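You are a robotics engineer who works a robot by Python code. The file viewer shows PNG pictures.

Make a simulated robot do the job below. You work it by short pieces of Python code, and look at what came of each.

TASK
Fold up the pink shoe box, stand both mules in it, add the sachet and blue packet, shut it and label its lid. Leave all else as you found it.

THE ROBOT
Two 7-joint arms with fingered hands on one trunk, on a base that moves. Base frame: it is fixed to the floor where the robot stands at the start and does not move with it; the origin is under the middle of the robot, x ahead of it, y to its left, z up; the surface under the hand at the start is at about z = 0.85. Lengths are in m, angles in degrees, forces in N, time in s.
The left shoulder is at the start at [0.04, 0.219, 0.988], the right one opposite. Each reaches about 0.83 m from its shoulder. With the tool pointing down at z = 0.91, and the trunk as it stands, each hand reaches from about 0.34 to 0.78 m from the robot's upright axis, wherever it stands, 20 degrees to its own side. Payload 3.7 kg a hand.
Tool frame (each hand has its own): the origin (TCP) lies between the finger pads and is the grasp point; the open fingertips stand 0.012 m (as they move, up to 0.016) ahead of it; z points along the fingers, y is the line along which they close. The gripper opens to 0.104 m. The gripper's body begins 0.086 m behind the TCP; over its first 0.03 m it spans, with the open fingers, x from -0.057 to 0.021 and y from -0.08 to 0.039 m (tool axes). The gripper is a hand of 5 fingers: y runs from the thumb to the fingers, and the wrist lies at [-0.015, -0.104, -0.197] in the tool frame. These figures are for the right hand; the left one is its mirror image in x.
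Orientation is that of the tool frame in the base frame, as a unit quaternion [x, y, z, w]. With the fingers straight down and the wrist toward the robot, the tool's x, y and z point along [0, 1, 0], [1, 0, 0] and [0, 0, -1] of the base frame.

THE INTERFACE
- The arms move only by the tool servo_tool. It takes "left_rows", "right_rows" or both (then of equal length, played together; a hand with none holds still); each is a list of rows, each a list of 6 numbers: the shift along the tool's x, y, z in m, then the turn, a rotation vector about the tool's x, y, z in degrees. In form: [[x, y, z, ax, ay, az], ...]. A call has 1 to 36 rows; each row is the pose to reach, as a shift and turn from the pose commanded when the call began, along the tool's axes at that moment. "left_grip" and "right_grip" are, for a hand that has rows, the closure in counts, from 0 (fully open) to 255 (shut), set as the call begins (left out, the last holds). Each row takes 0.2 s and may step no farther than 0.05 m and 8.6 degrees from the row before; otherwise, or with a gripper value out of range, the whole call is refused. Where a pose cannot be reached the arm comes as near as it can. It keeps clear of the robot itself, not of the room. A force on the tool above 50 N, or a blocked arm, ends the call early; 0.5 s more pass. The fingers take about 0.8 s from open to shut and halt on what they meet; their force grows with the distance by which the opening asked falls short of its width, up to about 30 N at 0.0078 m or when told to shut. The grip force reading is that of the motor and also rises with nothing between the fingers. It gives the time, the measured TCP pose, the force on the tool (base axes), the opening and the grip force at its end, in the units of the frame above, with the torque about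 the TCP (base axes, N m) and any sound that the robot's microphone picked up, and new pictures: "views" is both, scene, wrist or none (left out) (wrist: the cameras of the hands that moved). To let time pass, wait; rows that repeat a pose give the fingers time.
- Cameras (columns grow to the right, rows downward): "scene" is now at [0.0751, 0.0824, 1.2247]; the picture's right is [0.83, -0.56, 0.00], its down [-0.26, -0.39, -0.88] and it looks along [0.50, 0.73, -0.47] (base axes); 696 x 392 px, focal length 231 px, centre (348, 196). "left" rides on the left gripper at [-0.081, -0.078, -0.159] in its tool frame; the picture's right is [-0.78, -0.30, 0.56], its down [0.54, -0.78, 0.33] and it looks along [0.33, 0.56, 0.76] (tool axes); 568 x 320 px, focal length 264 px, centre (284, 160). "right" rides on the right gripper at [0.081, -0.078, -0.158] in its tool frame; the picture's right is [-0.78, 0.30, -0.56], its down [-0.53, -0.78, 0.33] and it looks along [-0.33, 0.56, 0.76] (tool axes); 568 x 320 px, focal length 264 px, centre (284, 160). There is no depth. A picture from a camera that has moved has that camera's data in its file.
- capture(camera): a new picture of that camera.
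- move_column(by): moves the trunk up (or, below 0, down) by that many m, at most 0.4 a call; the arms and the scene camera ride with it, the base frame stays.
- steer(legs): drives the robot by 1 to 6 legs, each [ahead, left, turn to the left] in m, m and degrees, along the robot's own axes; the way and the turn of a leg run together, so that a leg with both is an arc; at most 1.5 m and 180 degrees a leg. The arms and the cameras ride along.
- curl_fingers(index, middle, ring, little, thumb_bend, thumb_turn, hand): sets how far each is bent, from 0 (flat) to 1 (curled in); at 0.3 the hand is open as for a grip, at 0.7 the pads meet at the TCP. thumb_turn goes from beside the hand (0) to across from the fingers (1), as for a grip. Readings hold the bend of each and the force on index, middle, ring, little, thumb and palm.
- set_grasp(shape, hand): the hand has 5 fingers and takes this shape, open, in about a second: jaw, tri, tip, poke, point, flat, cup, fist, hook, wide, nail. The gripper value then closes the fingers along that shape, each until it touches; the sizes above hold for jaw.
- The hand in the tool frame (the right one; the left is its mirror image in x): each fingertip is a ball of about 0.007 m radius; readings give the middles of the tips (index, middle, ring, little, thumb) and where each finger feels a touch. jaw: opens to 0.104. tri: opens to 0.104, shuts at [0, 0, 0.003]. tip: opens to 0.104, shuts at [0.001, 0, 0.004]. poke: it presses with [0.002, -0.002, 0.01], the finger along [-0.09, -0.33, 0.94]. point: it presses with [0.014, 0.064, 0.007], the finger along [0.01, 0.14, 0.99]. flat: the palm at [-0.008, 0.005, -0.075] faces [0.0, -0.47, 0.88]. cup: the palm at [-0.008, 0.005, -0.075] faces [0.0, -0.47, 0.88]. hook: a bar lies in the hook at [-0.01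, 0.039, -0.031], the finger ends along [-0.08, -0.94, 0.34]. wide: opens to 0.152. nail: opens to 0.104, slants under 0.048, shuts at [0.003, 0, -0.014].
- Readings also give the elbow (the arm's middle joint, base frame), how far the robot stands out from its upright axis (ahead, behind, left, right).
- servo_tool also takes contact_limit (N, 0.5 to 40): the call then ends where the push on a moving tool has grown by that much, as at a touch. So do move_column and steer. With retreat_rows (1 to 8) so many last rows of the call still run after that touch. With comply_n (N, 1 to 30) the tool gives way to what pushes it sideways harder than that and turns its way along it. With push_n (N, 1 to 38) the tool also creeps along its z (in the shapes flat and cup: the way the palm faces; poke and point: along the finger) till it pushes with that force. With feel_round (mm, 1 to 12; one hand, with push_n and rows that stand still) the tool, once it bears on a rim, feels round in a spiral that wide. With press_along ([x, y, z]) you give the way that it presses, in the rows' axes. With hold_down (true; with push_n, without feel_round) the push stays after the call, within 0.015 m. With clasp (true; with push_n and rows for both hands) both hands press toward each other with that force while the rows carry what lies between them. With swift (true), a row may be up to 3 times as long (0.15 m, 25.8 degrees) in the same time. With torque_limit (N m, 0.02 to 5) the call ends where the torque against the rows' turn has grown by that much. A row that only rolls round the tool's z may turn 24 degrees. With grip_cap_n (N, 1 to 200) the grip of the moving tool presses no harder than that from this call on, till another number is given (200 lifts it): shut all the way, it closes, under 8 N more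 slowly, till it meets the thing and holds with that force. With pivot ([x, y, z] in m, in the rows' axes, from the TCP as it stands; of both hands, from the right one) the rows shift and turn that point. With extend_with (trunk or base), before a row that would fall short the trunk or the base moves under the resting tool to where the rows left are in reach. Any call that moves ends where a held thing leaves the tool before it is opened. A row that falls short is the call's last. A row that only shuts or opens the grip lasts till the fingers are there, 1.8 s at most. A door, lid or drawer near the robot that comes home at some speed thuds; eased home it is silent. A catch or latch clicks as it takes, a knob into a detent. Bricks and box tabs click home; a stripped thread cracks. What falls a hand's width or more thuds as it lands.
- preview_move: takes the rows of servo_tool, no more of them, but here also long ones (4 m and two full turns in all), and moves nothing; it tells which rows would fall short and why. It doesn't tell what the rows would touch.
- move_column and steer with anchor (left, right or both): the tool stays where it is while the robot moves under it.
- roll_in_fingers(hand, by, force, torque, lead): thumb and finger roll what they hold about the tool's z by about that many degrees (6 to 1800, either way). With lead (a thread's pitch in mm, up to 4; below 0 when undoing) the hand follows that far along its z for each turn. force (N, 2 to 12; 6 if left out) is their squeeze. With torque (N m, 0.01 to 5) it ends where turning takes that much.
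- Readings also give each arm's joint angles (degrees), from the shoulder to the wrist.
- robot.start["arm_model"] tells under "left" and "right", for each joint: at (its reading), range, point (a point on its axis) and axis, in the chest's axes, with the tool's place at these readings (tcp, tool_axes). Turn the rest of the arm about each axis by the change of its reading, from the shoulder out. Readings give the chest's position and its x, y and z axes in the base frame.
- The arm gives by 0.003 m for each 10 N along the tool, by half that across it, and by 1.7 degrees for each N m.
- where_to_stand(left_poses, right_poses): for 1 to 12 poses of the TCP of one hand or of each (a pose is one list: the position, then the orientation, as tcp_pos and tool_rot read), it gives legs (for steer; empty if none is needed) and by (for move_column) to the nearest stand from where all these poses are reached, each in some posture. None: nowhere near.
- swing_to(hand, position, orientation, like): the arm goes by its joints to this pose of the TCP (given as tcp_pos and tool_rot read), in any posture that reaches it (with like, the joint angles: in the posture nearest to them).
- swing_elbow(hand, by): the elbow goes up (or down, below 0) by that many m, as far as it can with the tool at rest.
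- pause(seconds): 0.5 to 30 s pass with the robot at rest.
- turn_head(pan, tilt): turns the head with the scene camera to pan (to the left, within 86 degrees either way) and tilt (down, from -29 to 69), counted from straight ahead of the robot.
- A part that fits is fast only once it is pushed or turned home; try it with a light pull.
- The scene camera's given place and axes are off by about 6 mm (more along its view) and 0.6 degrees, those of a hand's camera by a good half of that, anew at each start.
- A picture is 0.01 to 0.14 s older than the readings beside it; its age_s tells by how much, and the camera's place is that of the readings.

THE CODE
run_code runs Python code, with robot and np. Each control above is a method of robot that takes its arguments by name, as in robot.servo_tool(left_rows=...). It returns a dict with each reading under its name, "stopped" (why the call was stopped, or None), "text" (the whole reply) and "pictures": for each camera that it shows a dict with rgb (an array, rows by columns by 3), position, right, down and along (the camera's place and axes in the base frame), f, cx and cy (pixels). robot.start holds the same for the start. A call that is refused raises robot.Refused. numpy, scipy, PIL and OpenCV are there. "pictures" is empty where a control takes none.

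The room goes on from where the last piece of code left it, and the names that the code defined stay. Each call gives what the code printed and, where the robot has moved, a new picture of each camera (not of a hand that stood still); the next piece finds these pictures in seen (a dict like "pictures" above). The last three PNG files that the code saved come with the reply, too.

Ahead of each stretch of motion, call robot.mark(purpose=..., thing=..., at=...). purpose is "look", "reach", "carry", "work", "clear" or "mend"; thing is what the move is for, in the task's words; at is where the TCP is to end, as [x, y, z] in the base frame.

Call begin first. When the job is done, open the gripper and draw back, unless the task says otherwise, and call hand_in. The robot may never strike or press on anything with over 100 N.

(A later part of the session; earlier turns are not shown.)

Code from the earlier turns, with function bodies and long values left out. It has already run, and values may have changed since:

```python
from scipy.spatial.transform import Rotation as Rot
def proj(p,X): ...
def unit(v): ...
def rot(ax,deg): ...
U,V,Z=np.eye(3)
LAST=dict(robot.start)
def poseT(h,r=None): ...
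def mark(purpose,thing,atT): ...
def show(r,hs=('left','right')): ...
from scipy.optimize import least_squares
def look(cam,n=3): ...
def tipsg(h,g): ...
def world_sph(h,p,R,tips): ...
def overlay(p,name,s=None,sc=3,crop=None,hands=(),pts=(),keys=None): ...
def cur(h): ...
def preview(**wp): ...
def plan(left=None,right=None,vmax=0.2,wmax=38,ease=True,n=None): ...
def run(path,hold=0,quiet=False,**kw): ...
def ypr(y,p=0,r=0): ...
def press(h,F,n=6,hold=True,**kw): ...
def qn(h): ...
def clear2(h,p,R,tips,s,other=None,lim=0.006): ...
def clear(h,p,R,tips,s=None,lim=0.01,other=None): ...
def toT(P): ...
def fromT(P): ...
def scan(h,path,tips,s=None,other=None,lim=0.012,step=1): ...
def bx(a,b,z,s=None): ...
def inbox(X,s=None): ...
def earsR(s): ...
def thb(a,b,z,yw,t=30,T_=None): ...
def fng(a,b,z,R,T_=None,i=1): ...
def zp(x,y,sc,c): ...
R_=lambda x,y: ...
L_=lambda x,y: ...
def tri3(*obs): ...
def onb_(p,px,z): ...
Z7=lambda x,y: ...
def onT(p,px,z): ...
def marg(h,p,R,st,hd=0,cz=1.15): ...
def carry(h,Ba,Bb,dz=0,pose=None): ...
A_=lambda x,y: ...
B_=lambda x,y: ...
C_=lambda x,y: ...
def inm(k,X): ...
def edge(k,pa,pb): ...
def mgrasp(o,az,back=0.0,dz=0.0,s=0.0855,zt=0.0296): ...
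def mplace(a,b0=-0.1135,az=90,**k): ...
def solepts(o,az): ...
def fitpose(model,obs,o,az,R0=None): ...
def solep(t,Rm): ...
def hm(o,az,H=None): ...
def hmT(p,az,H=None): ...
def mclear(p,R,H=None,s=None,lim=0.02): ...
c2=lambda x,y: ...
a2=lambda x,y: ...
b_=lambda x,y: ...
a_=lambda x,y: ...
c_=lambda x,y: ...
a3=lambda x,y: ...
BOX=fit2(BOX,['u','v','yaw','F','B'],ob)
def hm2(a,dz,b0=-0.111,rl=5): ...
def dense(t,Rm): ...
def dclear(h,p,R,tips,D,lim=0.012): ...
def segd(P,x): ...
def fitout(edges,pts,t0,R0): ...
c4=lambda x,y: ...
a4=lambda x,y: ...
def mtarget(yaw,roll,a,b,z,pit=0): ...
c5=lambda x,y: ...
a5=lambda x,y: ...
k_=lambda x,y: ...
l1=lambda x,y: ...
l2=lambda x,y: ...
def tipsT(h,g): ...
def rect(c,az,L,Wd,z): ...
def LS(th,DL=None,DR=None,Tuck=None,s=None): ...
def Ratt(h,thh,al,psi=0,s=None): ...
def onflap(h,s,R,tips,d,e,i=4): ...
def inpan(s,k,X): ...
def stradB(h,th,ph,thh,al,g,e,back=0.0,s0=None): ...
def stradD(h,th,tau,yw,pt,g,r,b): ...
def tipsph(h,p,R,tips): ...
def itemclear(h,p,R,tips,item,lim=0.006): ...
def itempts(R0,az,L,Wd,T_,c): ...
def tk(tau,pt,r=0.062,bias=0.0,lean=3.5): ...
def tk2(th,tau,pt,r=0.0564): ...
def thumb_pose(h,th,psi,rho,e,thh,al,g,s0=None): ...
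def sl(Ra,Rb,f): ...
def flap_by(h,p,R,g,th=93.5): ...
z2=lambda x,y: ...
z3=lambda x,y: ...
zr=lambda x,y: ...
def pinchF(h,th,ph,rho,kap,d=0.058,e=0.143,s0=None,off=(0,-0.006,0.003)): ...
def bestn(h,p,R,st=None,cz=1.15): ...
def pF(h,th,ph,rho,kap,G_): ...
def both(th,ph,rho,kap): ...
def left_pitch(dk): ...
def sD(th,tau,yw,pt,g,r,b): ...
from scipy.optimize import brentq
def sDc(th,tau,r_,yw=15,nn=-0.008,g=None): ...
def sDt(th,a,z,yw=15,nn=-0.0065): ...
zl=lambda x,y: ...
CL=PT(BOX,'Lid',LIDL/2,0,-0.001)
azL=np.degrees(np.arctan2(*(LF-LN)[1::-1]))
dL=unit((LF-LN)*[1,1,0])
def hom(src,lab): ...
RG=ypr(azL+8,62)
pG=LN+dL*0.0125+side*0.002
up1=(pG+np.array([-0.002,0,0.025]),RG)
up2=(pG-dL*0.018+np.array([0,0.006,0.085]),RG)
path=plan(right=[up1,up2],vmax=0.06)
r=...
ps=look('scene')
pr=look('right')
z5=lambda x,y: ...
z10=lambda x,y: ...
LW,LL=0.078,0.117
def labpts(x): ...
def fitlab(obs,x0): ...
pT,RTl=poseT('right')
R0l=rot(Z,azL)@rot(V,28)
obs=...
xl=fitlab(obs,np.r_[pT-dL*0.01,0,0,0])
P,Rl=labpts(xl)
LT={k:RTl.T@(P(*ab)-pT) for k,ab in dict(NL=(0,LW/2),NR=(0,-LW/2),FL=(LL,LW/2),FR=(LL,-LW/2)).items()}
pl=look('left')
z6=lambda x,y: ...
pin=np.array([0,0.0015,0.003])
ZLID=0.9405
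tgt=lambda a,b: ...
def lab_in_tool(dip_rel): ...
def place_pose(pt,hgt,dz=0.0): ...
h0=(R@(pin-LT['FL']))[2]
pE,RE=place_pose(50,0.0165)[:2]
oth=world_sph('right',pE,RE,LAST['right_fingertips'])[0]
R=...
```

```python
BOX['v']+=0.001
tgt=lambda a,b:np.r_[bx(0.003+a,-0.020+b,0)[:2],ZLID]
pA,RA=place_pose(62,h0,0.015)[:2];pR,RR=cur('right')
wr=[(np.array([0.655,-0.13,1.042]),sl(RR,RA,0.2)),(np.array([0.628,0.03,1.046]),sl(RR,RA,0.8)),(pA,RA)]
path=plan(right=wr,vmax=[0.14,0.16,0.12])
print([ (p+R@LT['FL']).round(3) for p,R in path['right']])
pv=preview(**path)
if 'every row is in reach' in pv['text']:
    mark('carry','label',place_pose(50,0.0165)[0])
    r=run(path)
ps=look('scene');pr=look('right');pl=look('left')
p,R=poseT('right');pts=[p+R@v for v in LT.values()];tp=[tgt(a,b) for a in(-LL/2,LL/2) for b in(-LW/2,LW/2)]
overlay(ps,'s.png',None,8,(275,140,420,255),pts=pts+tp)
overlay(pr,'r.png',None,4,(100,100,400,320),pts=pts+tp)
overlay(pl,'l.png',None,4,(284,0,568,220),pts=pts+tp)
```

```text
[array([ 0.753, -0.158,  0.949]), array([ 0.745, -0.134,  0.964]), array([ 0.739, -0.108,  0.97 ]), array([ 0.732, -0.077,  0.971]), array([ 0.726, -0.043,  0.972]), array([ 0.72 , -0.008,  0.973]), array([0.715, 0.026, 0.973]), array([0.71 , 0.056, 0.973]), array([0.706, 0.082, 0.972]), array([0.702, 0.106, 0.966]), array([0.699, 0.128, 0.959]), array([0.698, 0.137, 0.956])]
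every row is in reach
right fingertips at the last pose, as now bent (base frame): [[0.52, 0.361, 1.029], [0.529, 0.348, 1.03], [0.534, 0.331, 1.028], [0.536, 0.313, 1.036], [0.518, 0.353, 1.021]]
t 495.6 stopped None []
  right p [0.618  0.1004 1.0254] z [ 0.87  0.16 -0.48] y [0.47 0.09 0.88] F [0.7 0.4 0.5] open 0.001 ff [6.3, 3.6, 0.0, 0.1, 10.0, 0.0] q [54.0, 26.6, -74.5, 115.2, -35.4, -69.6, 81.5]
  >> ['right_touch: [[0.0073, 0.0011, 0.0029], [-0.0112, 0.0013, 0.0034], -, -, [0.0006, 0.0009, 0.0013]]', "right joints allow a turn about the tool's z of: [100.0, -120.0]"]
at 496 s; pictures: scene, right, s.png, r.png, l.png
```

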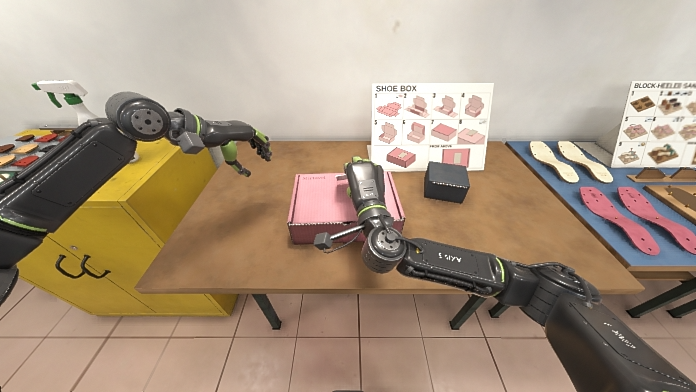

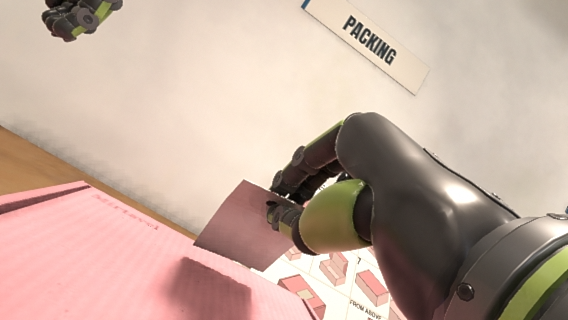

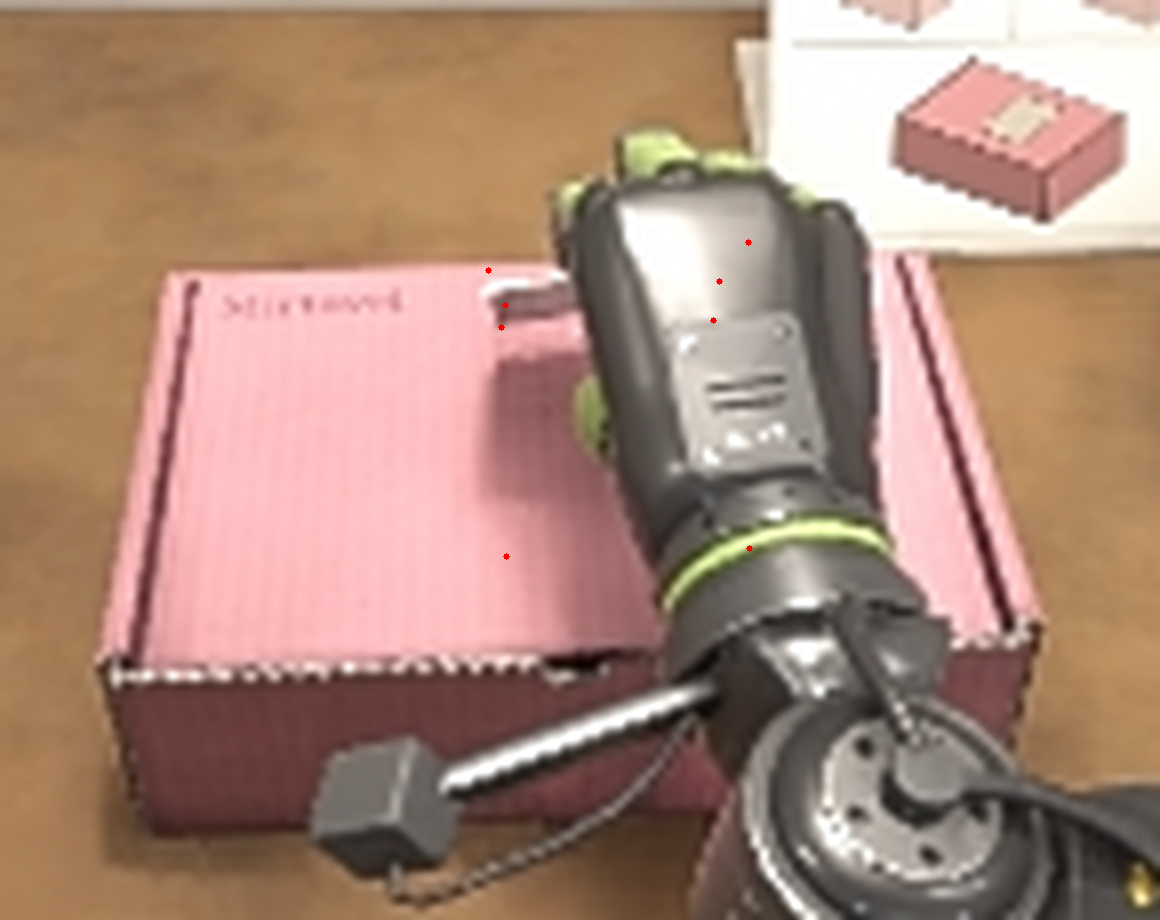

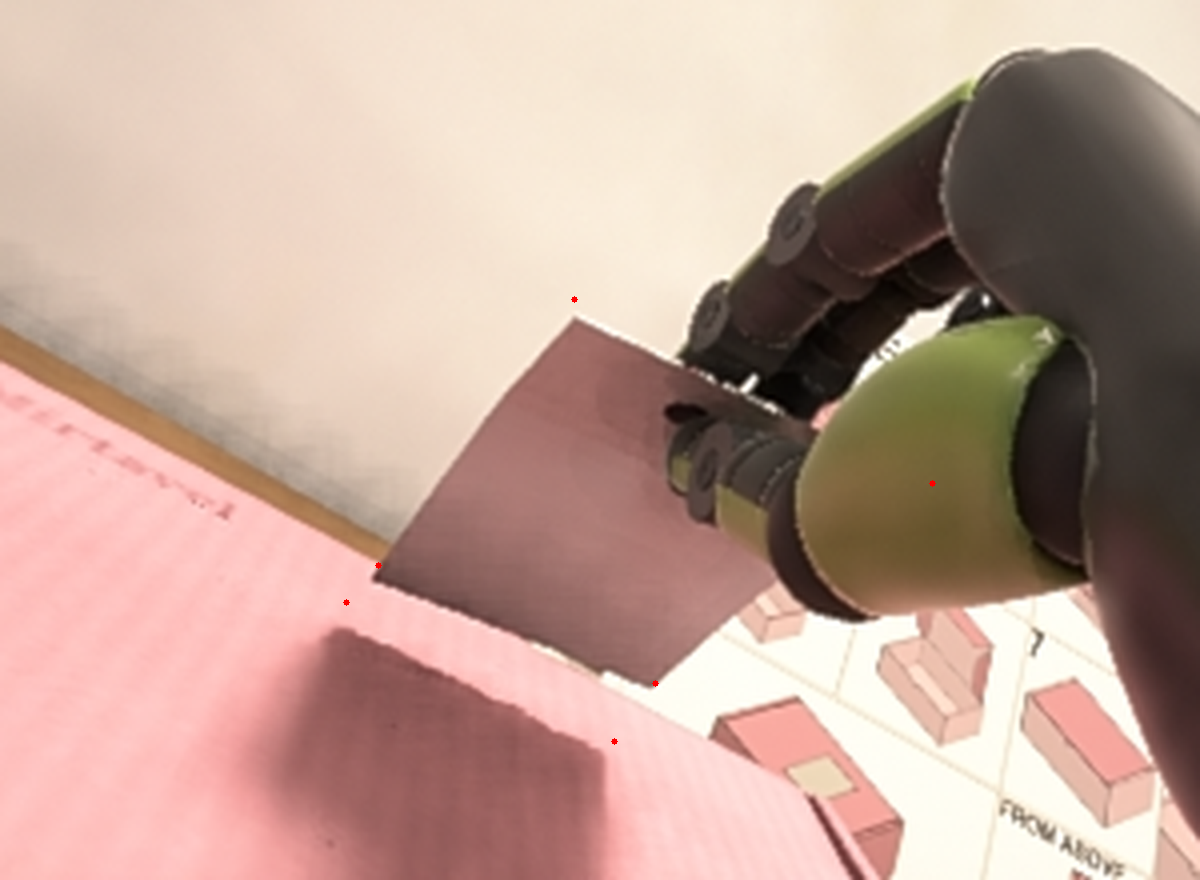

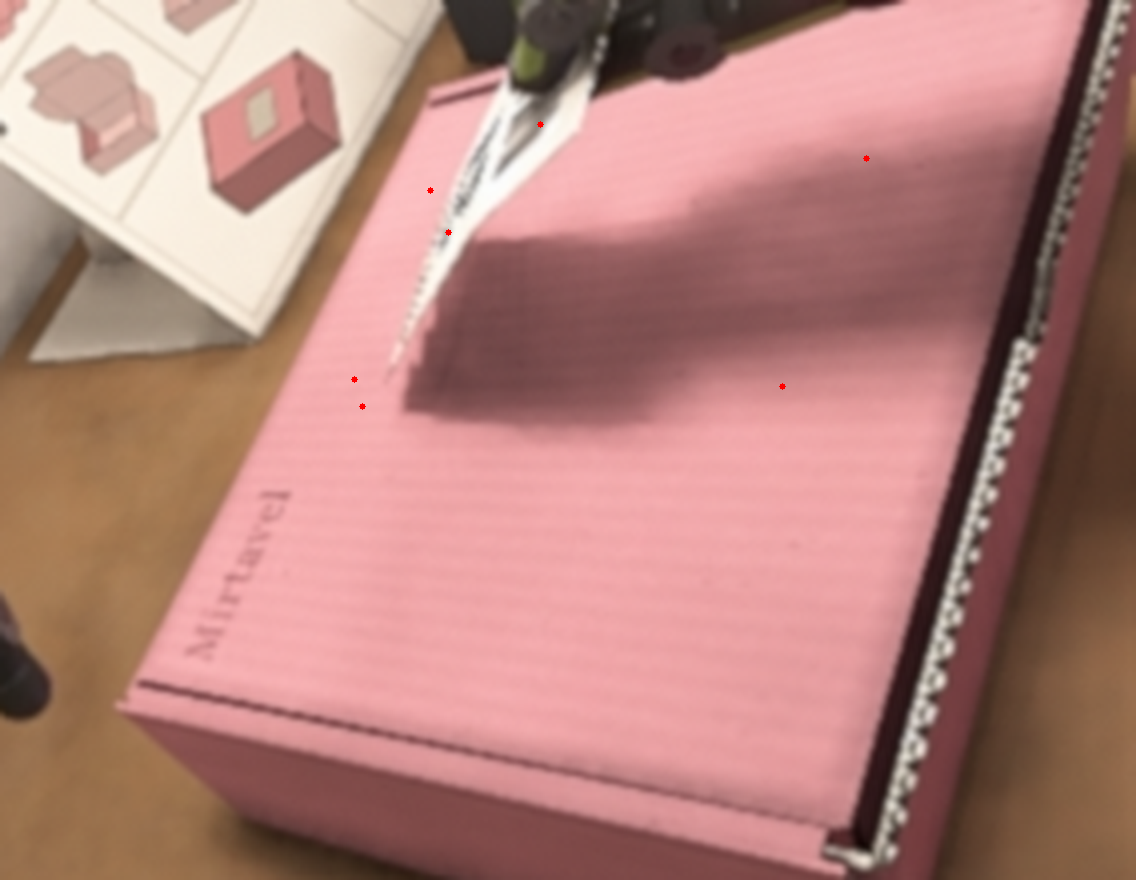

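```python
zr4=lambda x,y:zp(x,y,4,(100,100));zl4=lambda x,y:zp(x,y,4,(284,0));zs8=lambda x,y:zp(x,y,8,(275,140))
XFL,res=tri3((pr,zr4(372,579)),(pl,zl4(388,380)),(ps,zs8(498,321)));print(inbox(XFL),XFL,res)
print('target',inbox(tgt(LL/2,LW/2)))
XK,res=tri3((pr,zr4(505,398)),(pl,zl4(578,128)));print('kink',inbox(XK),res,np.linalg.norm(XK-XFL))
# far-right corner: on its ray, at label width from the far-left one
def onray(p,px,f,lo=0.05,hi=0.5):
    d=unit(p['along']+p['right']*(px[0]-p['cx'])/p['f']+p['down']*(px[1]-p['cy'])/p['f']);X=lambda t:toT(p['position']+d*t)
    return X(brentq(lambda t:f(X(t)),lo,hi))
for w_ in(0.076,0.078,0.08):
    XFR=onray(pr,zr4(652,690),lambda X:(inbox(XFL)-inbox(X))[1]-w_);print(w_,inbox(XFR))
XNL=onray(pr,zr4(576,318),lambda X:np.linalg.norm(X-XK)-0.029 if X[0]<XK[0] else -1,0.1,0.21);print('NL',inbox(XNL))
print(inbox(poseT('right')[0]),inbox(cur('right')[0]))
overlay(pl,'l.png',None,8,(350,0,470,115))
```

```text
[0.0476 0.0188 0.1003] [0.6841 0.1362 0.9528] [array([-0.7, -1. ]), array([-0.6, -0.3]), array([0.3, 0.4])]
target [0.0615 0.019  0.088 ]
kink [-0.0287  0.0182  0.1652] [array([10. , -4.3]), array([0.6, 8.6])] 0.10017307925956034
0.076 [ 0.0521 -0.0572  0.1063]
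0.078 [ 0.0574 -0.0592  0.1049]
0.08 [ 0.0627 -0.0612  0.1034]
NL [-0.0547  0.0226  0.1774]
[-0.0202 -0.0136  0.1729] [-0.0192 -0.012   0.1758]
at 496 s; pictures: l.png
```

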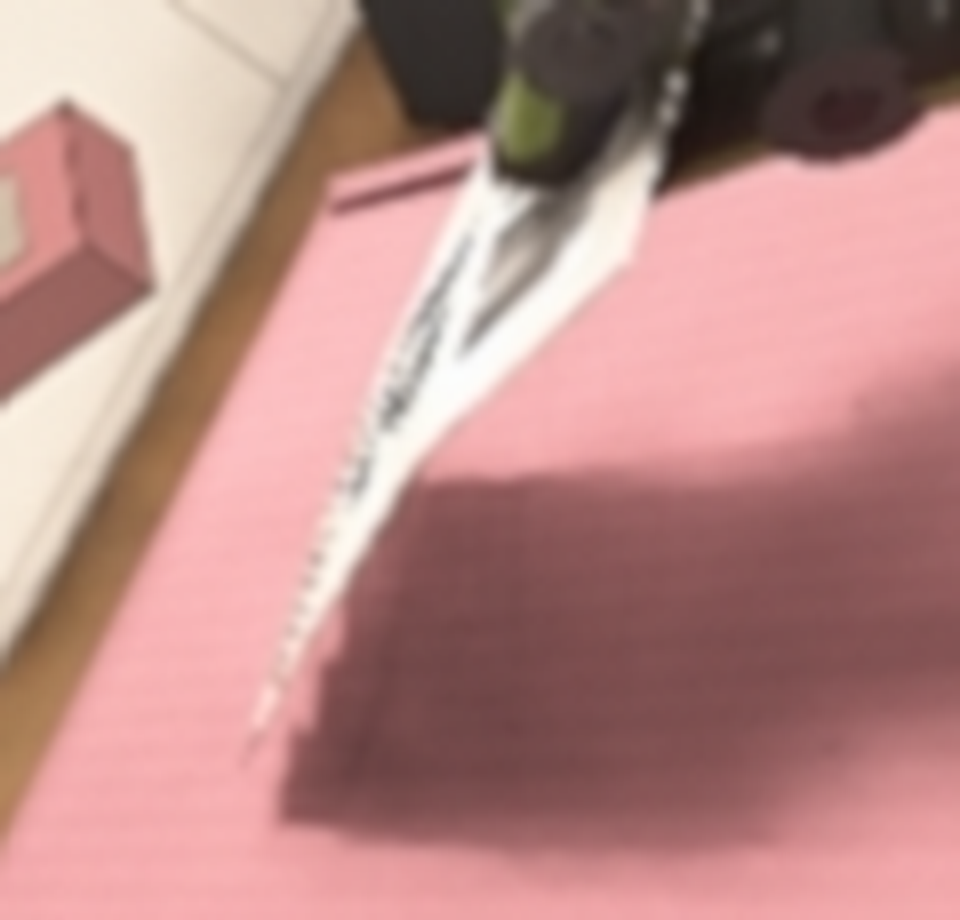

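```python
XNL,res=tri3((pr,zr4(576,318)),(pl,zl4(579,128)),(ps,zs8(484,290)));print('NL',inbox(XNL),res,np.linalg.norm(XNL-XFL))
for nm,p,px in[('shadow FL r',pr,zr4(337,628)),('shadow FR r',pr,zr4(604,750)),('shadow FL l',pl,zl4(404,410)),('shadow edge l',pl,zl4(440,290)),('shadow left edge l',pl,zl4(560,422)),('shadow right edge l',pl,zl4(520,238)),('shadow right edge l',pl,zl4(620,232)),('shadow FL s',ps,zs8(497,356)),('shadow far edge s',ps,zs8(580,349))]:
    print(nm,inbox(onT(p,px,ZLID)).round(4))
# near edge: second point on it
for w_ in(0.05,):
    X=onray(pr,zr4(815,428),lambda X:inbox(X)[2]-inbox(XNL)[2]-0.005);print('near edge pt',inbox(X))
```

```text
NL [-0.0325  0.0213  0.1771] [array([-1.8, -1.1]), array([-0.3, -0.6]), array([0.5, 0.2])] 0.11093928500355375
shadow FL r [0.0438 0.0189 0.088 ]
shadow FR r [ 0.0526 -0.0545  0.088 ]
shadow FL l [0.0455 0.0214 0.088 ]
shadow edge l [ 0.0536 -0.0307  0.088 ]
shadow left edge l [-0.0052  0.0283  0.088 ]
shadow right edge l [ 0.0332 -0.0498  0.088 ]
shadow right edge l [ 0.0013 -0.0452  0.088 ]
shadow FL s [0.045  0.0206 0.088 ]
shadow far edge s [ 0.0474 -0.0095  0.088 ]
near edge pt [-0.0681 -0.0132  0.1821]
at 496 s; pictures: none, as the robot has not moved
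```

```python
corr=np.array([0.0008,0.0016,0.0015])
def lay(hor,h,b,pt,rel=6.6):
    R=ypr(BOX['yaw']+rel,pt);X=np.r_[bx(0.060-hor,b,0)[:2],ZLID+h];return X-R@pin+corr,R
wr=[lay(0.0665,0.076,-0.0135,62),lay(0.068,0.0695,-0.0135,62),lay(0.080,0.055,-0.0142,60),lay(0.0915,0.035,-0.0148,56),lay(0.0965,0.017,-0.015,51)]
RLp=ypr(-55,5);hov=(tgt(0.035,0.055)+Z*0.06,RLp)
pL,RL=cur('left')
wl=[(pL+(hov[0]-pL)*f,sl(RL,RLp,f)) for f in(0.2,0.32,0.52,0.78,1.0)]
path=plan(left=wl,right=wr,vmax=[0.07,0.07,0.07,0.08,0.07],wmax=30)
for i in range(0,len(path['left']),2):
    oth=world_sph('right',*path['right'][i],LAST['right_fingertips'])[0]
    print(i,path['right'][i][0].round(4),path['left'][i][0].round(3),clear2('left',*path['left'][i],tipsg('left',240),BOX,oth,0.02),clear('right',*path['right'][i],np.array(LAST['right_fingertips']),BOX,0.012))
pv=preview(**path)
if 'every row is in reach' in pv['text']:
    mark('carry','label',wr[-1][0])
    r=run(path,left_grip=240)
ps=look('scene');pr=look('right');pl=look('left')
LL,LW=0.114,0.076
tp=[tgt(a,b) for a in(-LL/2,LL/2) for b in(-LW/2,LW/2)]
overlay(ps,'s.png',None,8,(275,140,420,255),pts=tp)
overlay(pr,'r.png',None,4,(100,100,400,320),pts=tp)
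overlay(pl,'l.png',None,4,(284,60,568,320),pts=tp)
```

```text
0 [0.6225 0.1021 1.0263] [0.627 0.318 1.048] {} {}
2 [0.6292 0.1023 1.0186] [0.634 0.292 1.041] {} {}
4 [0.6272 0.1022 1.0104] [0.642 0.266 1.033] {} {}
6 [0.6178 0.1011 0.9997] [0.649 0.241 1.026] {} {}
8 [0.6093 0.1002 0.9872] [0.657 0.212 1.018] {} {}
10 [0.6032 0.0996 0.9743] [0.665 0.183 1.009] {} {}
12 [0.5998 0.0993 0.9623] [0.672 0.157 1.002] {} {'thumb>Lid': 11, 'thumb_tip>Lid': 10}
every row is in reach
left fingertips at the last pose, as now bent (base frame): [[0.57, 0.404, 0.997], [0.579, 0.418, 0.998], [0.587, 0.433, 1.0], [0.596, 0.445, 1.014], [0.523, 0.438, 0.993]]
right fingertips at the last pose, as now bent (base frame): [[0.502, 0.351, 0.959], [0.512, 0.337, 0.96], [0.517, 0.32, 0.959], [0.521, 0.303, 0.969], [0.5, 0.341, 0.952]]
t 499.3 stopped None []
  left p [0.6766 0.1527 0.9995] z [ 0.05 -0.07 -1.  ] y [ 0.57 -0.81  0.08] F [-0.7 -0.6 -0.4] open 0.0048 ff [0.1, 0.0, 0.1, 0.0, 0.1, 0.0] q [79.9, 23.2, -63.6, 69.9, 82.0, -66.5, -13.4]
  right p [0.598  0.0982 0.957 ] z [ 0.76  0.13 -0.63] y [0.63 0.1  0.77] F [ 0.2  0.1 -0.5] open 0.0002 ff [6.6, 3.4, 0.3, 0.0, 10.2, 0.0] q [50.0, 26.6, -76.4, 115.6, -29.4, -72.8, 79.8]
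  >> ['right_touch: [[0.0054, -0.0002, 0.0032], [-0.0112, 0.001, 0.0016], [-0.0239, -0.0034, -0.0013], -, [-0.0009, 0.0005, 0.0028]]', "left joints allow a turn about the tool's z of: [50.0, -140.0]", "right joints allow a turn about the tool's z of: [90.0, -110.0]"]
Traceback (most recent call last):
  File "code250", line 16, in <module>
    ps=look('scene');pr=look('right');pl=look('left')
  File "code11", line 32, in look
    def look(cam,n=3): return cal(avg(cam,n),cam)
                              ~~~^^^^^^^^^^^^^^^^
  File "code11", line 31, in cal
    def cal(p,cam): return corr(p,CAL[cam])
                           ~~~~^^^^^^^^^^^^
TypeError: 'numpy.ndarray' object is not callable
at 499 s; pictures: scene, right, left
```

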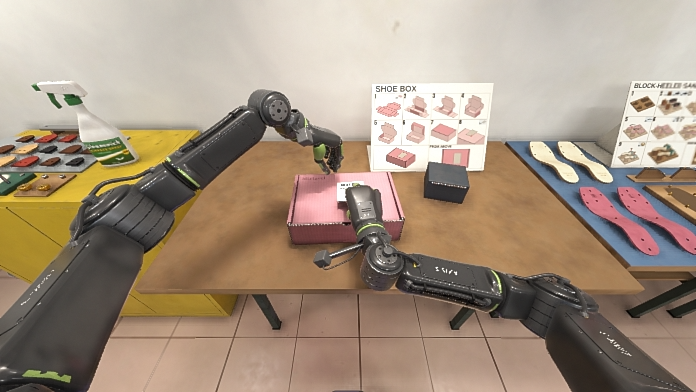

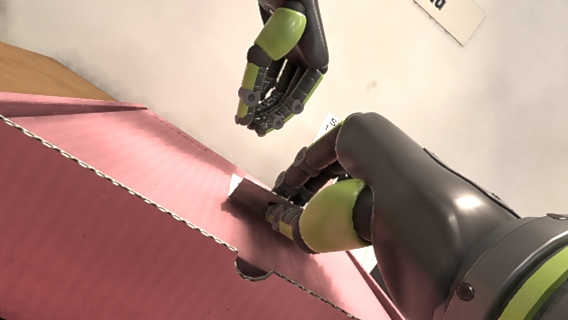

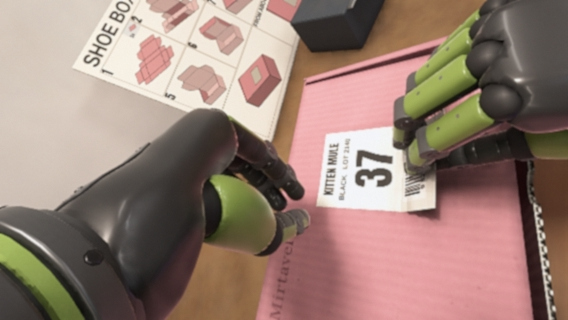

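```python
import linecache
cvec=np.array([0.0008,0.0016,0.0015])
found=None
for i in range(1,260):
    L_=linecache.getlines('code%d'%i)
    for j,l in enumerate(L_):
        if l.startswith('def corr('):
            k=j+1
            while k<len(L_) and L_[k].startswith((' ','\t')):k+=1
            found=''.join(L_[j:k]);print(i)
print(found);exec(found)
def lay(hor,h,b,pt,rel=6.6):
    R=ypr(BOX['yaw']+rel,pt);X=np.r_[bx(0.060-hor,b,0)[:2],ZLID+h];return X-R@pin+cvec,R
ps=look('scene');pr=look('right');pl=look('left')
LL,LW=0.114,0.076
tp=[tgt(a,b) for a in(-LL/2,LL/2) for b in(-LW/2,LW/2)]
overlay(ps,'s.png',None,8,(275,140,420,255),pts=tp)
overlay(pr,'r.png',None,6,(170,120,370,300),pts=tp)
overlay(pl,'l.png',BOX,4,(250,20,568,320),pts=tp,keys=('Lid',))
```

```text
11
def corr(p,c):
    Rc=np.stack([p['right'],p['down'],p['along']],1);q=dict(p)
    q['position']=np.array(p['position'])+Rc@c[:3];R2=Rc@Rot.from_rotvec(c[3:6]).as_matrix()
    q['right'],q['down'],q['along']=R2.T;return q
at 499 s; pictures: s.png, r.png, l.png
```

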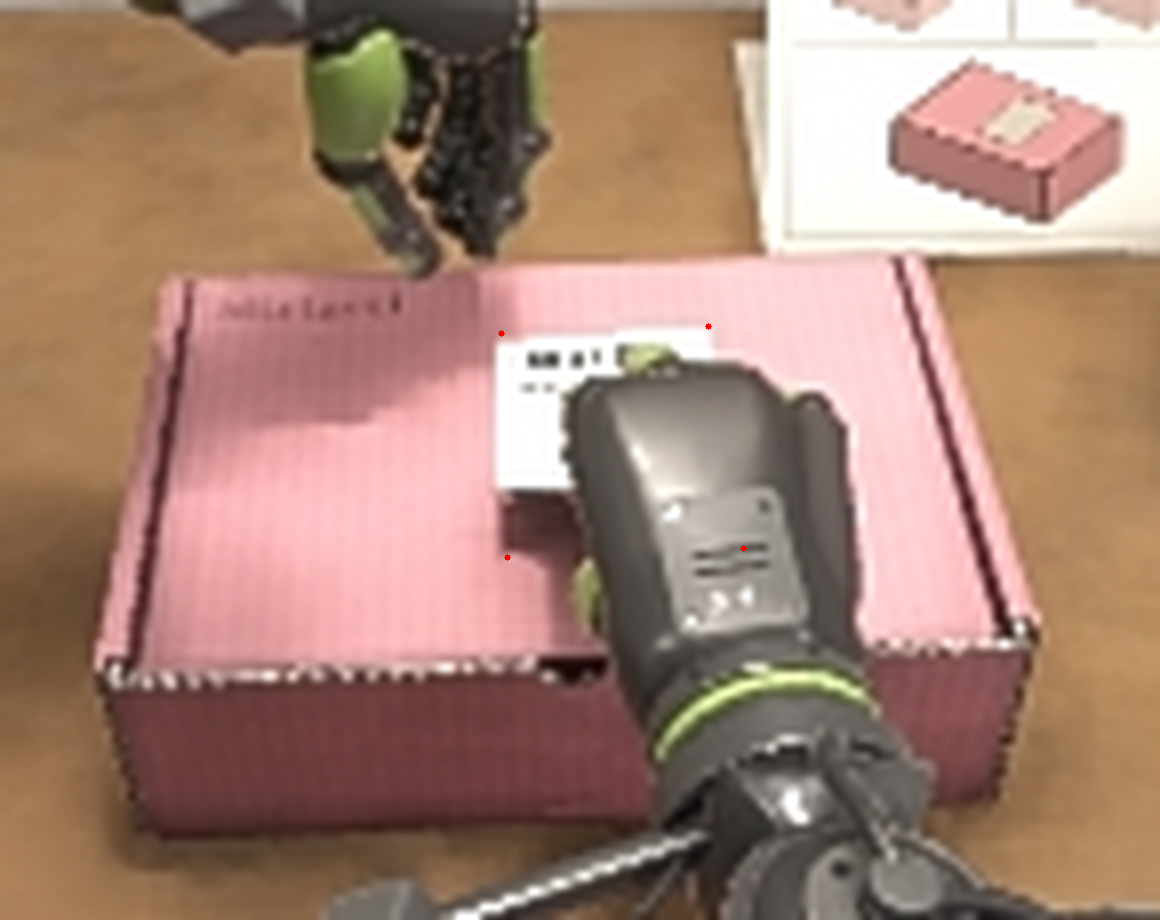

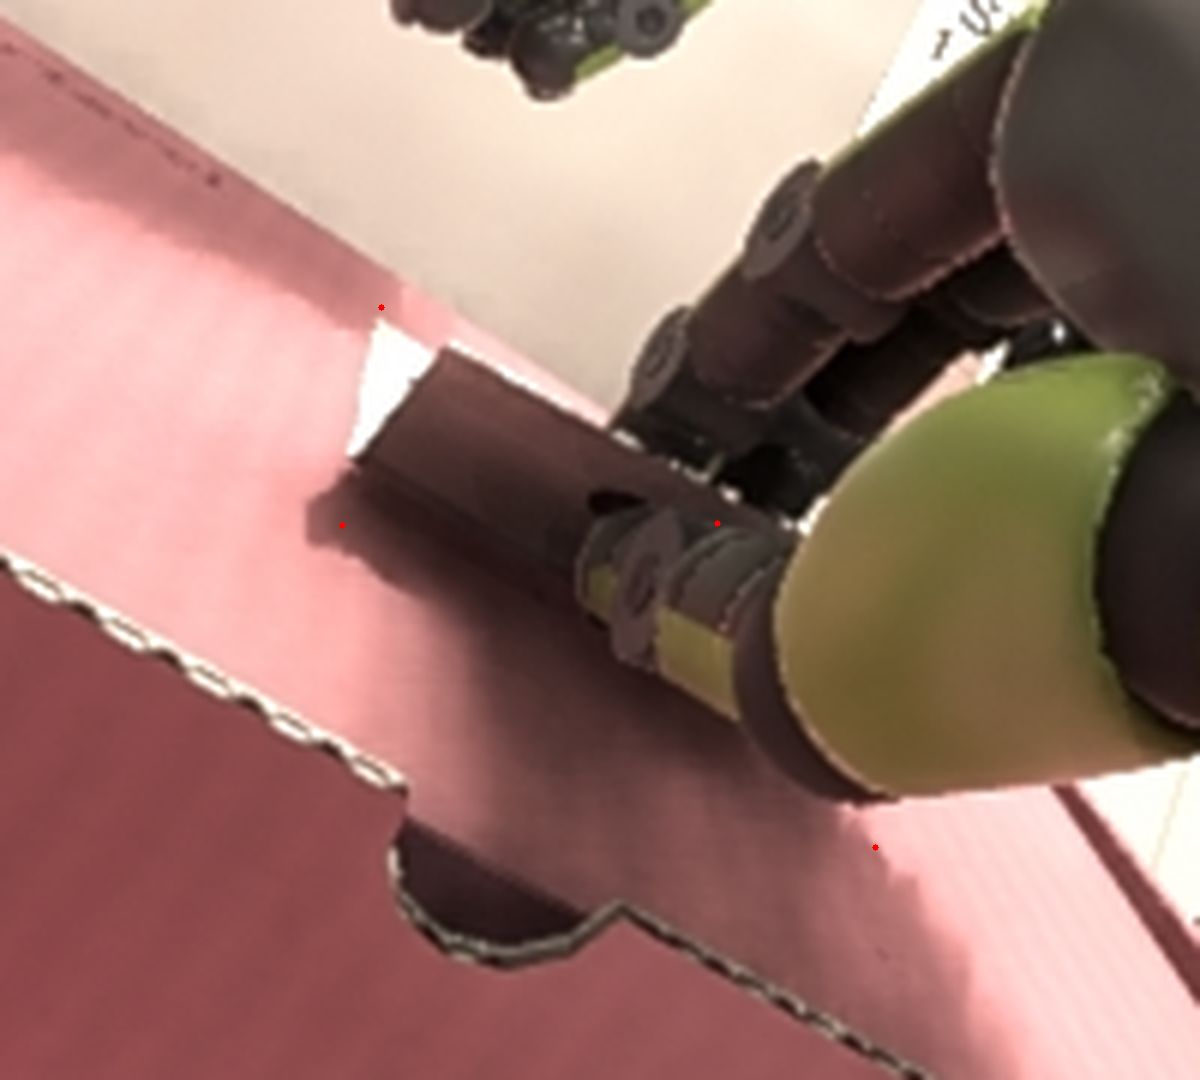

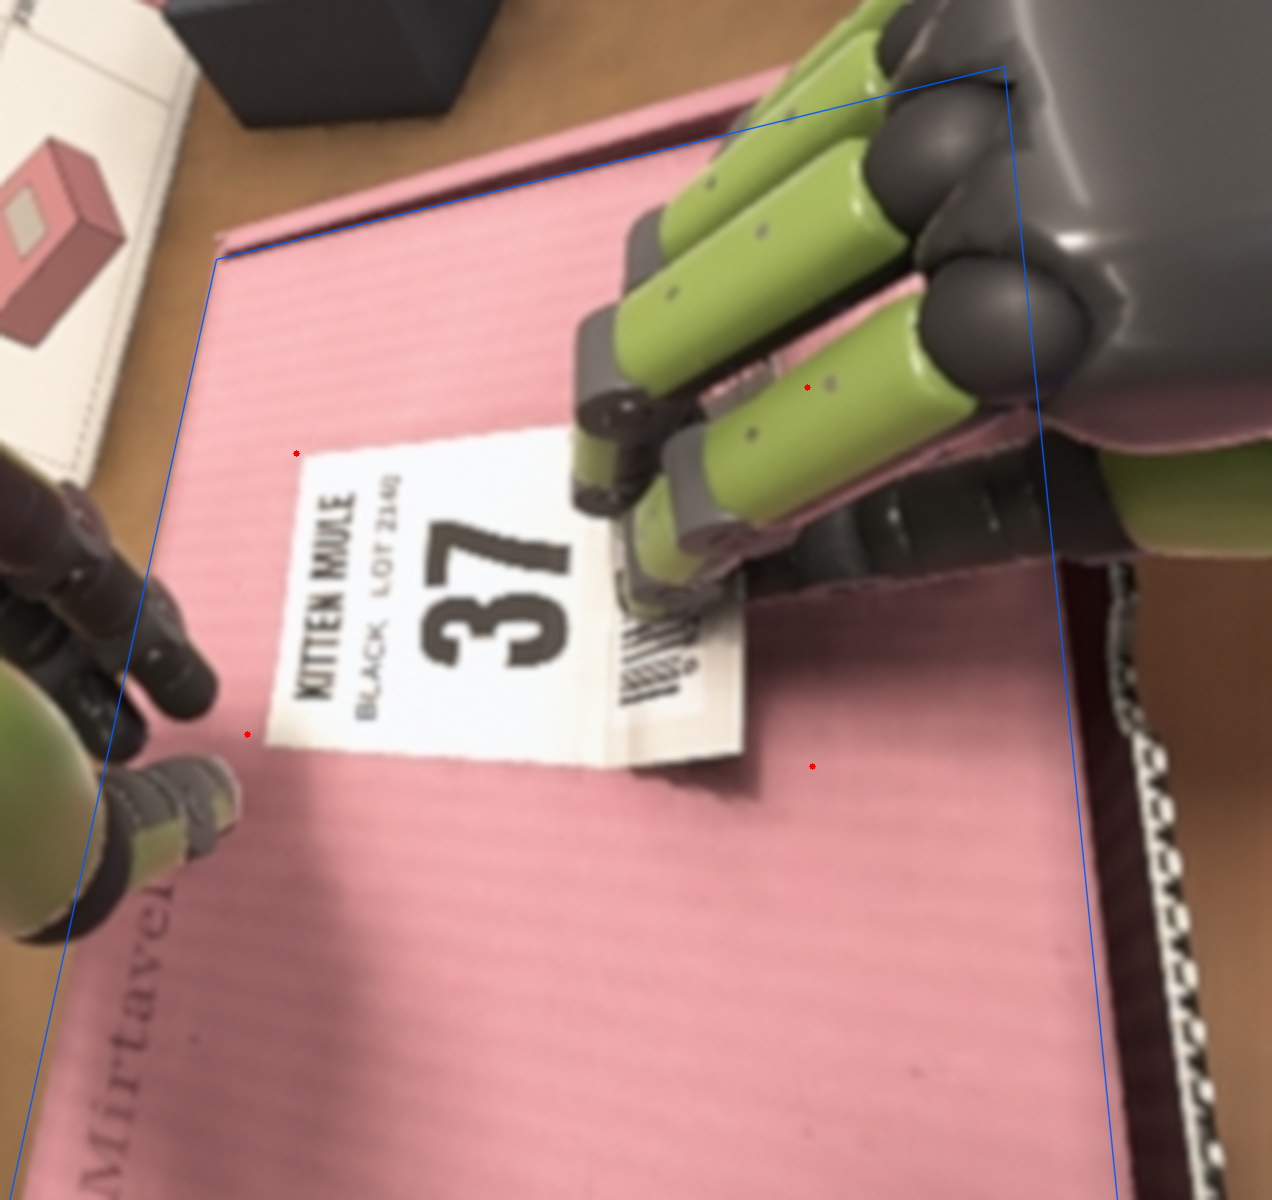

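```python
zl=lambda x,y:zp(x,y,4,(250,20))
for nm,px in[('FL',zl(266,745)),('FR',zl(303,458)),('kinkL',zl(603,768))]:print(nm,inbox(onT(pl,px,ZLID)).round(4))
RLp=ypr(-65,2);GP=185
def dab(a,dz): return (tgt(a-0.002,0.0)+Z*(0.0105+dz),RLp)
oth=world_sph('right',*poseT('right'),LAST['right_fingertips'])[0]
p,R=dab(0.043,0);print(bestn('left',p,R),clear2('left',p,R,tipsg('left',GP),BOX,oth,0.005),[inbox(p+R@t).round(3) for t in tipsg('left',GP)])
path=plan(left=[(dab(0.043,0.028)[0]+np.array([0,0.012,0]),RLp),dab(0.043,0.007)],vmax=[0.1,0.06])
pv=preview(**path)
if 'every row is in reach' in pv['text']:
    mark('work','label',dab(0.043,0)[0])
    r=run(path,left_grip=GP)
    r=press('left',12,n=7)
    print(r['left_fingertips'],r.get('left_touch'));show(r,['right'])
ps=look('scene');pl=look('left')
overlay(ps,'s.png',None,8,(275,140,420,255),pts=tp)
overlay(pl,'l.png',None,4,(250,20,568,320),pts=tp)
```

```text
FL [0.0544 0.0205 0.088 ]
FR [ 0.0577 -0.0561  0.088 ]
kinkL [-0.0201  0.0208  0.088 ]
37 {'idx_tip>Lid': 1, 'mid_tip>Lid': 0, 'ring_tip>Lid': 4, 'thumb_tip>Lid': 1} [array([ 0.046, -0.042,  0.096]), array([ 0.062, -0.036,  0.095]), array([ 0.078, -0.03 ,  0.099]), array([ 0.092, -0.025,  0.113]), array([0.036, 0.001, 0.095])]
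every row is in reach
left fingertips at the last pose, as now bent (base frame): [[0.583, 0.366, 0.952], [0.594, 0.379, 0.952], [0.606, 0.392, 0.956], [0.616, 0.401, 0.969], [0.572, 0.384, 0.953]]
t 501.0 stopped None []
  left p [0.6844 0.0965 0.9557] z [ 0.02 -0.03 -1.  ] y [ 0.43 -0.9   0.03] F [-0.4 -0.1 -0.5] open 0.0279 ff [0.1, 0.0, 0.0, 0.0, 0.0, 0.0] q [78.9, 10.9, -64.3, 53.8, 84.5, -67.1, -28.6]
  >> ['right_touch: [[0.005, 0.0005, 0.003], [-0.0116, -0.0005, 0.0028], [-0.0263, -0.0032, -0.0002], -, [-0.0005, 0.0002, 0.0031]]', "left joints allow a turn about the tool's z of: [20.0, -130.0]"]
  [left off target by 0.0082 m, 0.4 deg]
t 502.5 stopped None []
  left p [0.685  0.096  0.9503] z [ 0.01 -0.02 -1.  ] y [ 0.42 -0.91  0.03] F [-0.9  1.8 11.6] open 0.0301 ff [0.0, 0.0, 0.1, 0.0, 11.8, 0.0] q [78.6, 10.3, -64.2, 52.7, 84.3, -66.9, -29.3]
  >> ['left_mean force: [-1.04, 0.87, 9.43]', 'left_touch: [-, -, -, -, [-0.0031, -0.0257, 0.0109]]', 'right_mean force: [1.36, 0.12, -0.73]', 'right_touch: [[0.0058, 0.0011, 0.003], [-0.0112, -0.0009, 0.0015], [-0.0243, -0.0035, -0.0009], -, [0.0006, 0.0001, 0.0035]]', "left joints allow a turn about the tool's z of: [20.0, -130.0]"]
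[[-0.0058, 0.0225, 0.0044], [0.0105, 0.0224, 0.0036], [0.0276, 0.022, -0.0007], [0.0416, 0.0236, -0.0118], [0.0005, -0.023, 0.0033]] [None, None, None, None, [-0.0031, -0.0257, 0.0109]]
t 502.5 stopped None []
  right p [0.5978 0.0978 0.9568] z [ 0.76  0.13 -0.63] y [0.63 0.1  0.77] F [ 0.8 -1.7 -0.7] open 0.0 ff [6.1, 3.2, 0.6, 0.0, 9.6, 0.1] q [50.0, 26.6, -76.4, 115.4, -29.4, -72.6, 79.9]
at 503 s; pictures: scene, left, s.png, l.png
```

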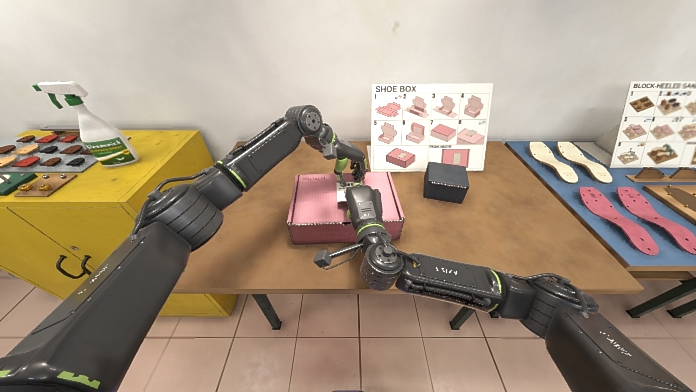

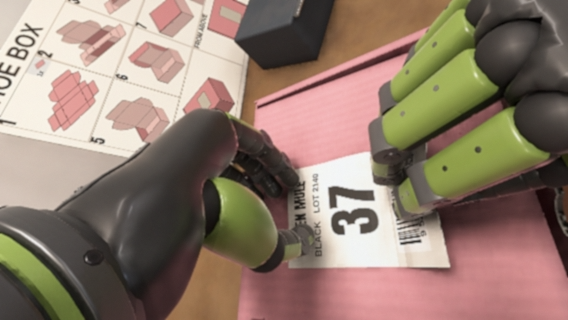

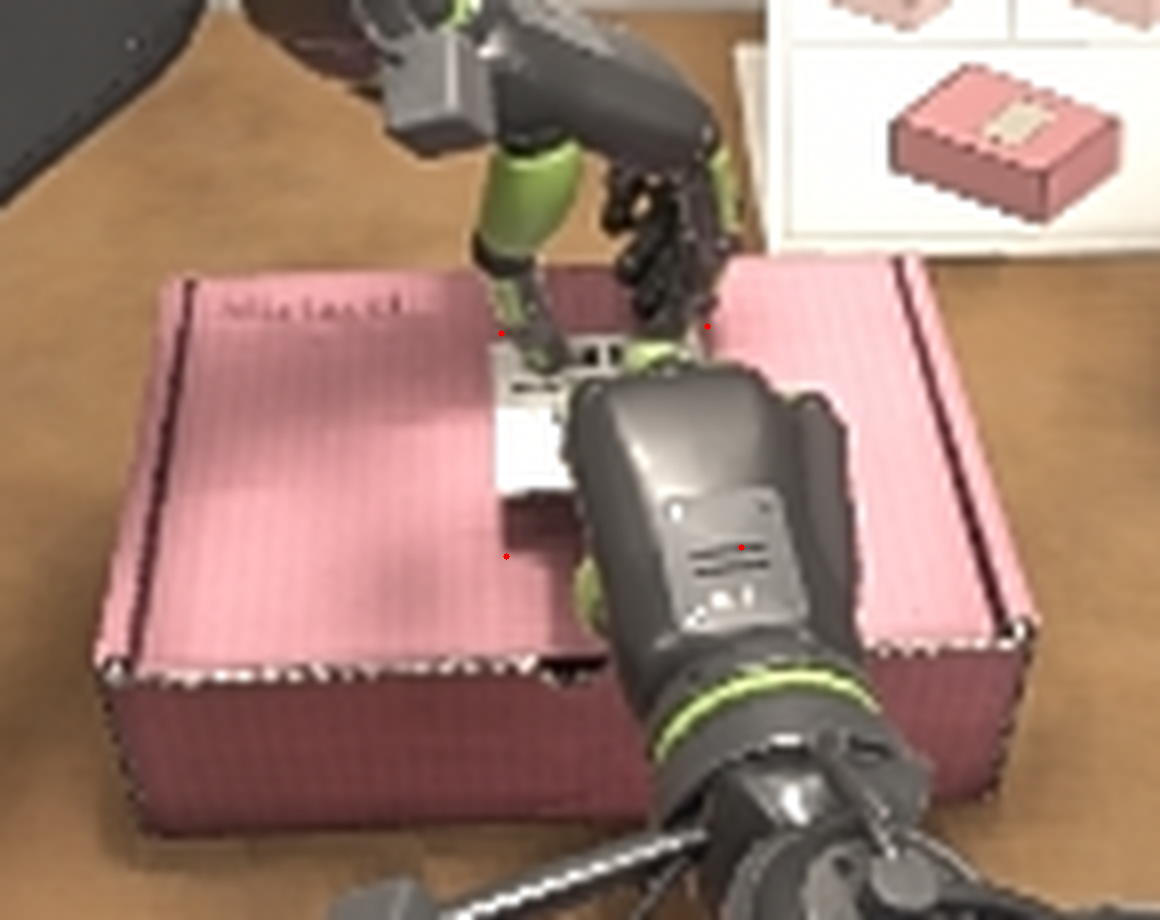

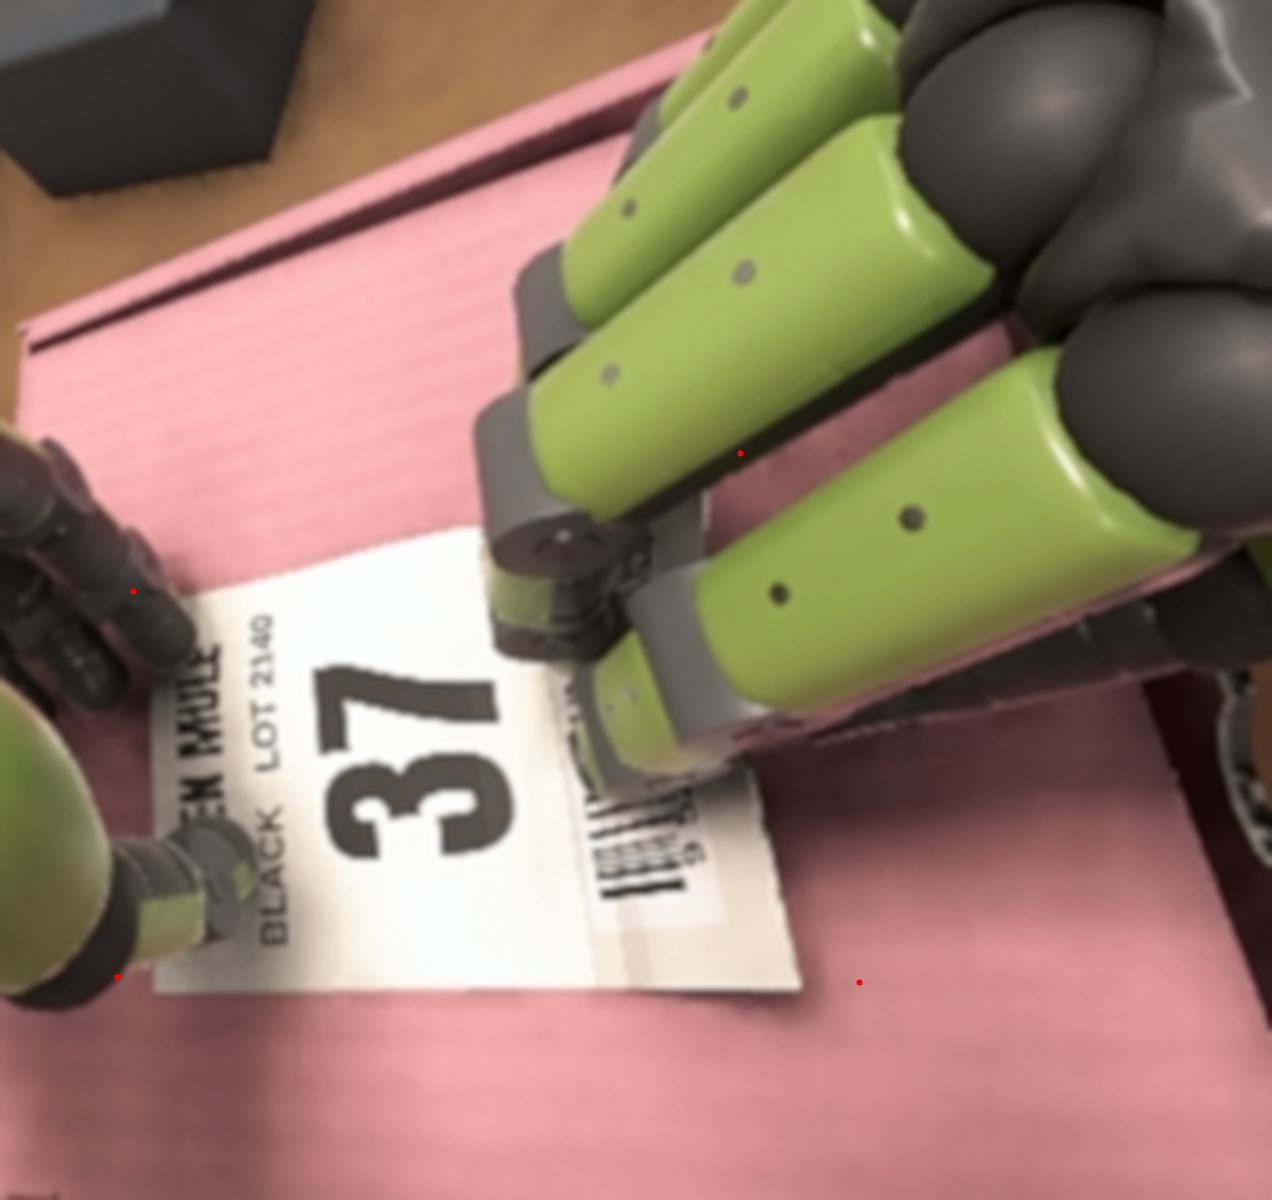

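```python
pR,RR=cur('right');Ab=rot(Z,BOX['yaw'])@U
RF=ypr(12,35);pF_=np.array([0.575,-0.13,1.06])
wr=[(pR+Z*0.0025-Ab*0.001,RR),(pR+Z*0.004-Ab*0.028,RR),(pR+Z*0.03-Ab*0.045+np.array([0,-0.04,0]),sl(RR,RF,0.25)),(pF_,RF)]
path=plan(right=wr,vmax=[0.005,0.05,0.12,0.16],wmax=35)
oth=world_sph('left',*poseT('left'),LAST['left_fingertips'])[0]
scan('right',path,tipsg('right',205),BOX,other=oth,lim=0.012)
pv=preview(**path)
if 'every row is in reach' in pv['text']:
    mark('clear','label',pF_)
    r=run(path,right_grip=205);show(r,['left'])
ps=look('scene');pl=look('left')
overlay(ps,'s.png',None,8,(275,140,420,255),pts=tp)
overlay(pl,'l.png',None,4,(250,20,568,320),pts=tp)
```

```text
0 [0.599 0.099 0.96 ] {'thumb>F': 6, 'thumb>Lid': 2, 'thumb_tip>Lid': 0, 'thumb>Tuck': 6} (array([ 50.,  26., -76., 115., -30., -73.,  79.]), 29)
1 [0.599 0.099 0.961] {'thumb>F': 7, 'thumb>Lid': 3, 'thumb_tip>Lid': 1, 'thumb>Tuck': 7} (array([ 50.,  26., -76., 115., -29., -73.,  79.]), 28)
2 [0.599 0.099 0.962] {'thumb>F': 8, 'thumb>Lid': 4, 'thumb_tip>Lid': 2, 'thumb>Tuck': 8} (array([ 50.,  26., -76., 115., -29., -73.,  79.]), 28)
3 [0.594 0.099 0.963] {'thumb>F': 6, 'thumb>Lid': 4, 'thumb_tip>Lid': 2, 'thumb>Tuck': 7} (array([ 50.,  26., -76., 116., -30., -74.,  79.]), 27)
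4 [0.582 0.099 0.963] {'thumb>F': 2, 'thumb_tip>F': 12, 'thumb>Lid': 5, 'thumb_tip>Lid': 3, 'thumb>Tuck': 5, 'thumb_tip>Tuck': 6} (array([ 49.,  26., -77., 118., -30., -76.,  78.]), 25)
5 [0.571 0.098 0.964] {'thumb>F': 1, 'thumb_tip>F': 3, 'thumb>Lid': 11, 'thumb_tip>Lid': 4, 'thumb>Tuck': 11, 'thumb_tip>Tuck': 4} (array([ 49.,  26., -77., 121., -31., -77.,  78.]), 23)
6 [0.561 0.083 0.974] {'thumb_tip>F': 10} (array([ 50.,  29., -77., 125., -26., -79.,  76.]), 18)
7 [0.555 0.059 0.989] {} (array([ 53.,  34., -75., 130., -20., -80.,  76.]), 13)
8 [0.555 0.036 1.   ] {} (array([ 55.,  39., -73., 133., -14., -79.,  75.]), 10)
9 [0.555 0.011 1.012] {} (array([ 57.,  45., -71., 135.,  -7., -76.,  75.]), 8)
10 [ 0.556 -0.017  1.023] {} (array([ 60.,  51., -69., 137.,   1., -72.,  74.]), 7)
11 [ 0.559 -0.047  1.034] {} (array([ 62.,  58., -66., 137.,   9., -67.,  73.]), 7)
12 [ 0.564 -0.079  1.045] {} (array([ 63.,  64., -63., 135.,  17., -61.,  70.]), 8)
13 [ 0.571 -0.114  1.055] {} (array([ 66.,  70., -62., 132.,  26., -54.,  65.]), 11)
14 [ 0.575 -0.13   1.06 ] {} (array([ 67.,  73., -62., 130.,  31., -51.,  62.]), 13)
every row is in reach
right fingertips at the last pose, as now bent (base frame): [[0.577, 0.132, 1.059], [0.588, 0.119, 1.059], [0.594, 0.104, 1.06], [0.599, 0.088, 1.07], [0.574, 0.122, 1.054]]
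t 507.6 stopped None []
  right p [ 0.5754 -0.1303  1.0573] z [ 0.56  0.12 -0.82] y [0.8  0.17 0.57] F [0.3 0.2 0.1] open 0.0196 ff [0.0, 0.0, 0.0, 0.0, 0.0, 0.1] q [63.3, 72.4, -57.6, 130.0, 32.0, -51.2, 59.6]
  >> ['left_touch: [-, -, -, -, [-0.004, -0.0266, 0.0121]]', "right joints allow a turn about the tool's z of: [110.0, -30.0]"]
t 507.6 stopped None []
  left p [0.6851 0.0958 0.9504] z [ 0.02 -0.02 -1.  ] y [ 0.42 -0.91  0.03] F [-0.4  2.4 11.5] open 0.0297 ff [0.0, 0.1, 0.1, 0.0, 11.0, 0.0] q [78.7, 10.2, -64.1, 52.5, 84.3, -67.0, -29.5]
at 508 s; pictures: scene, right, s.png, l.png
```

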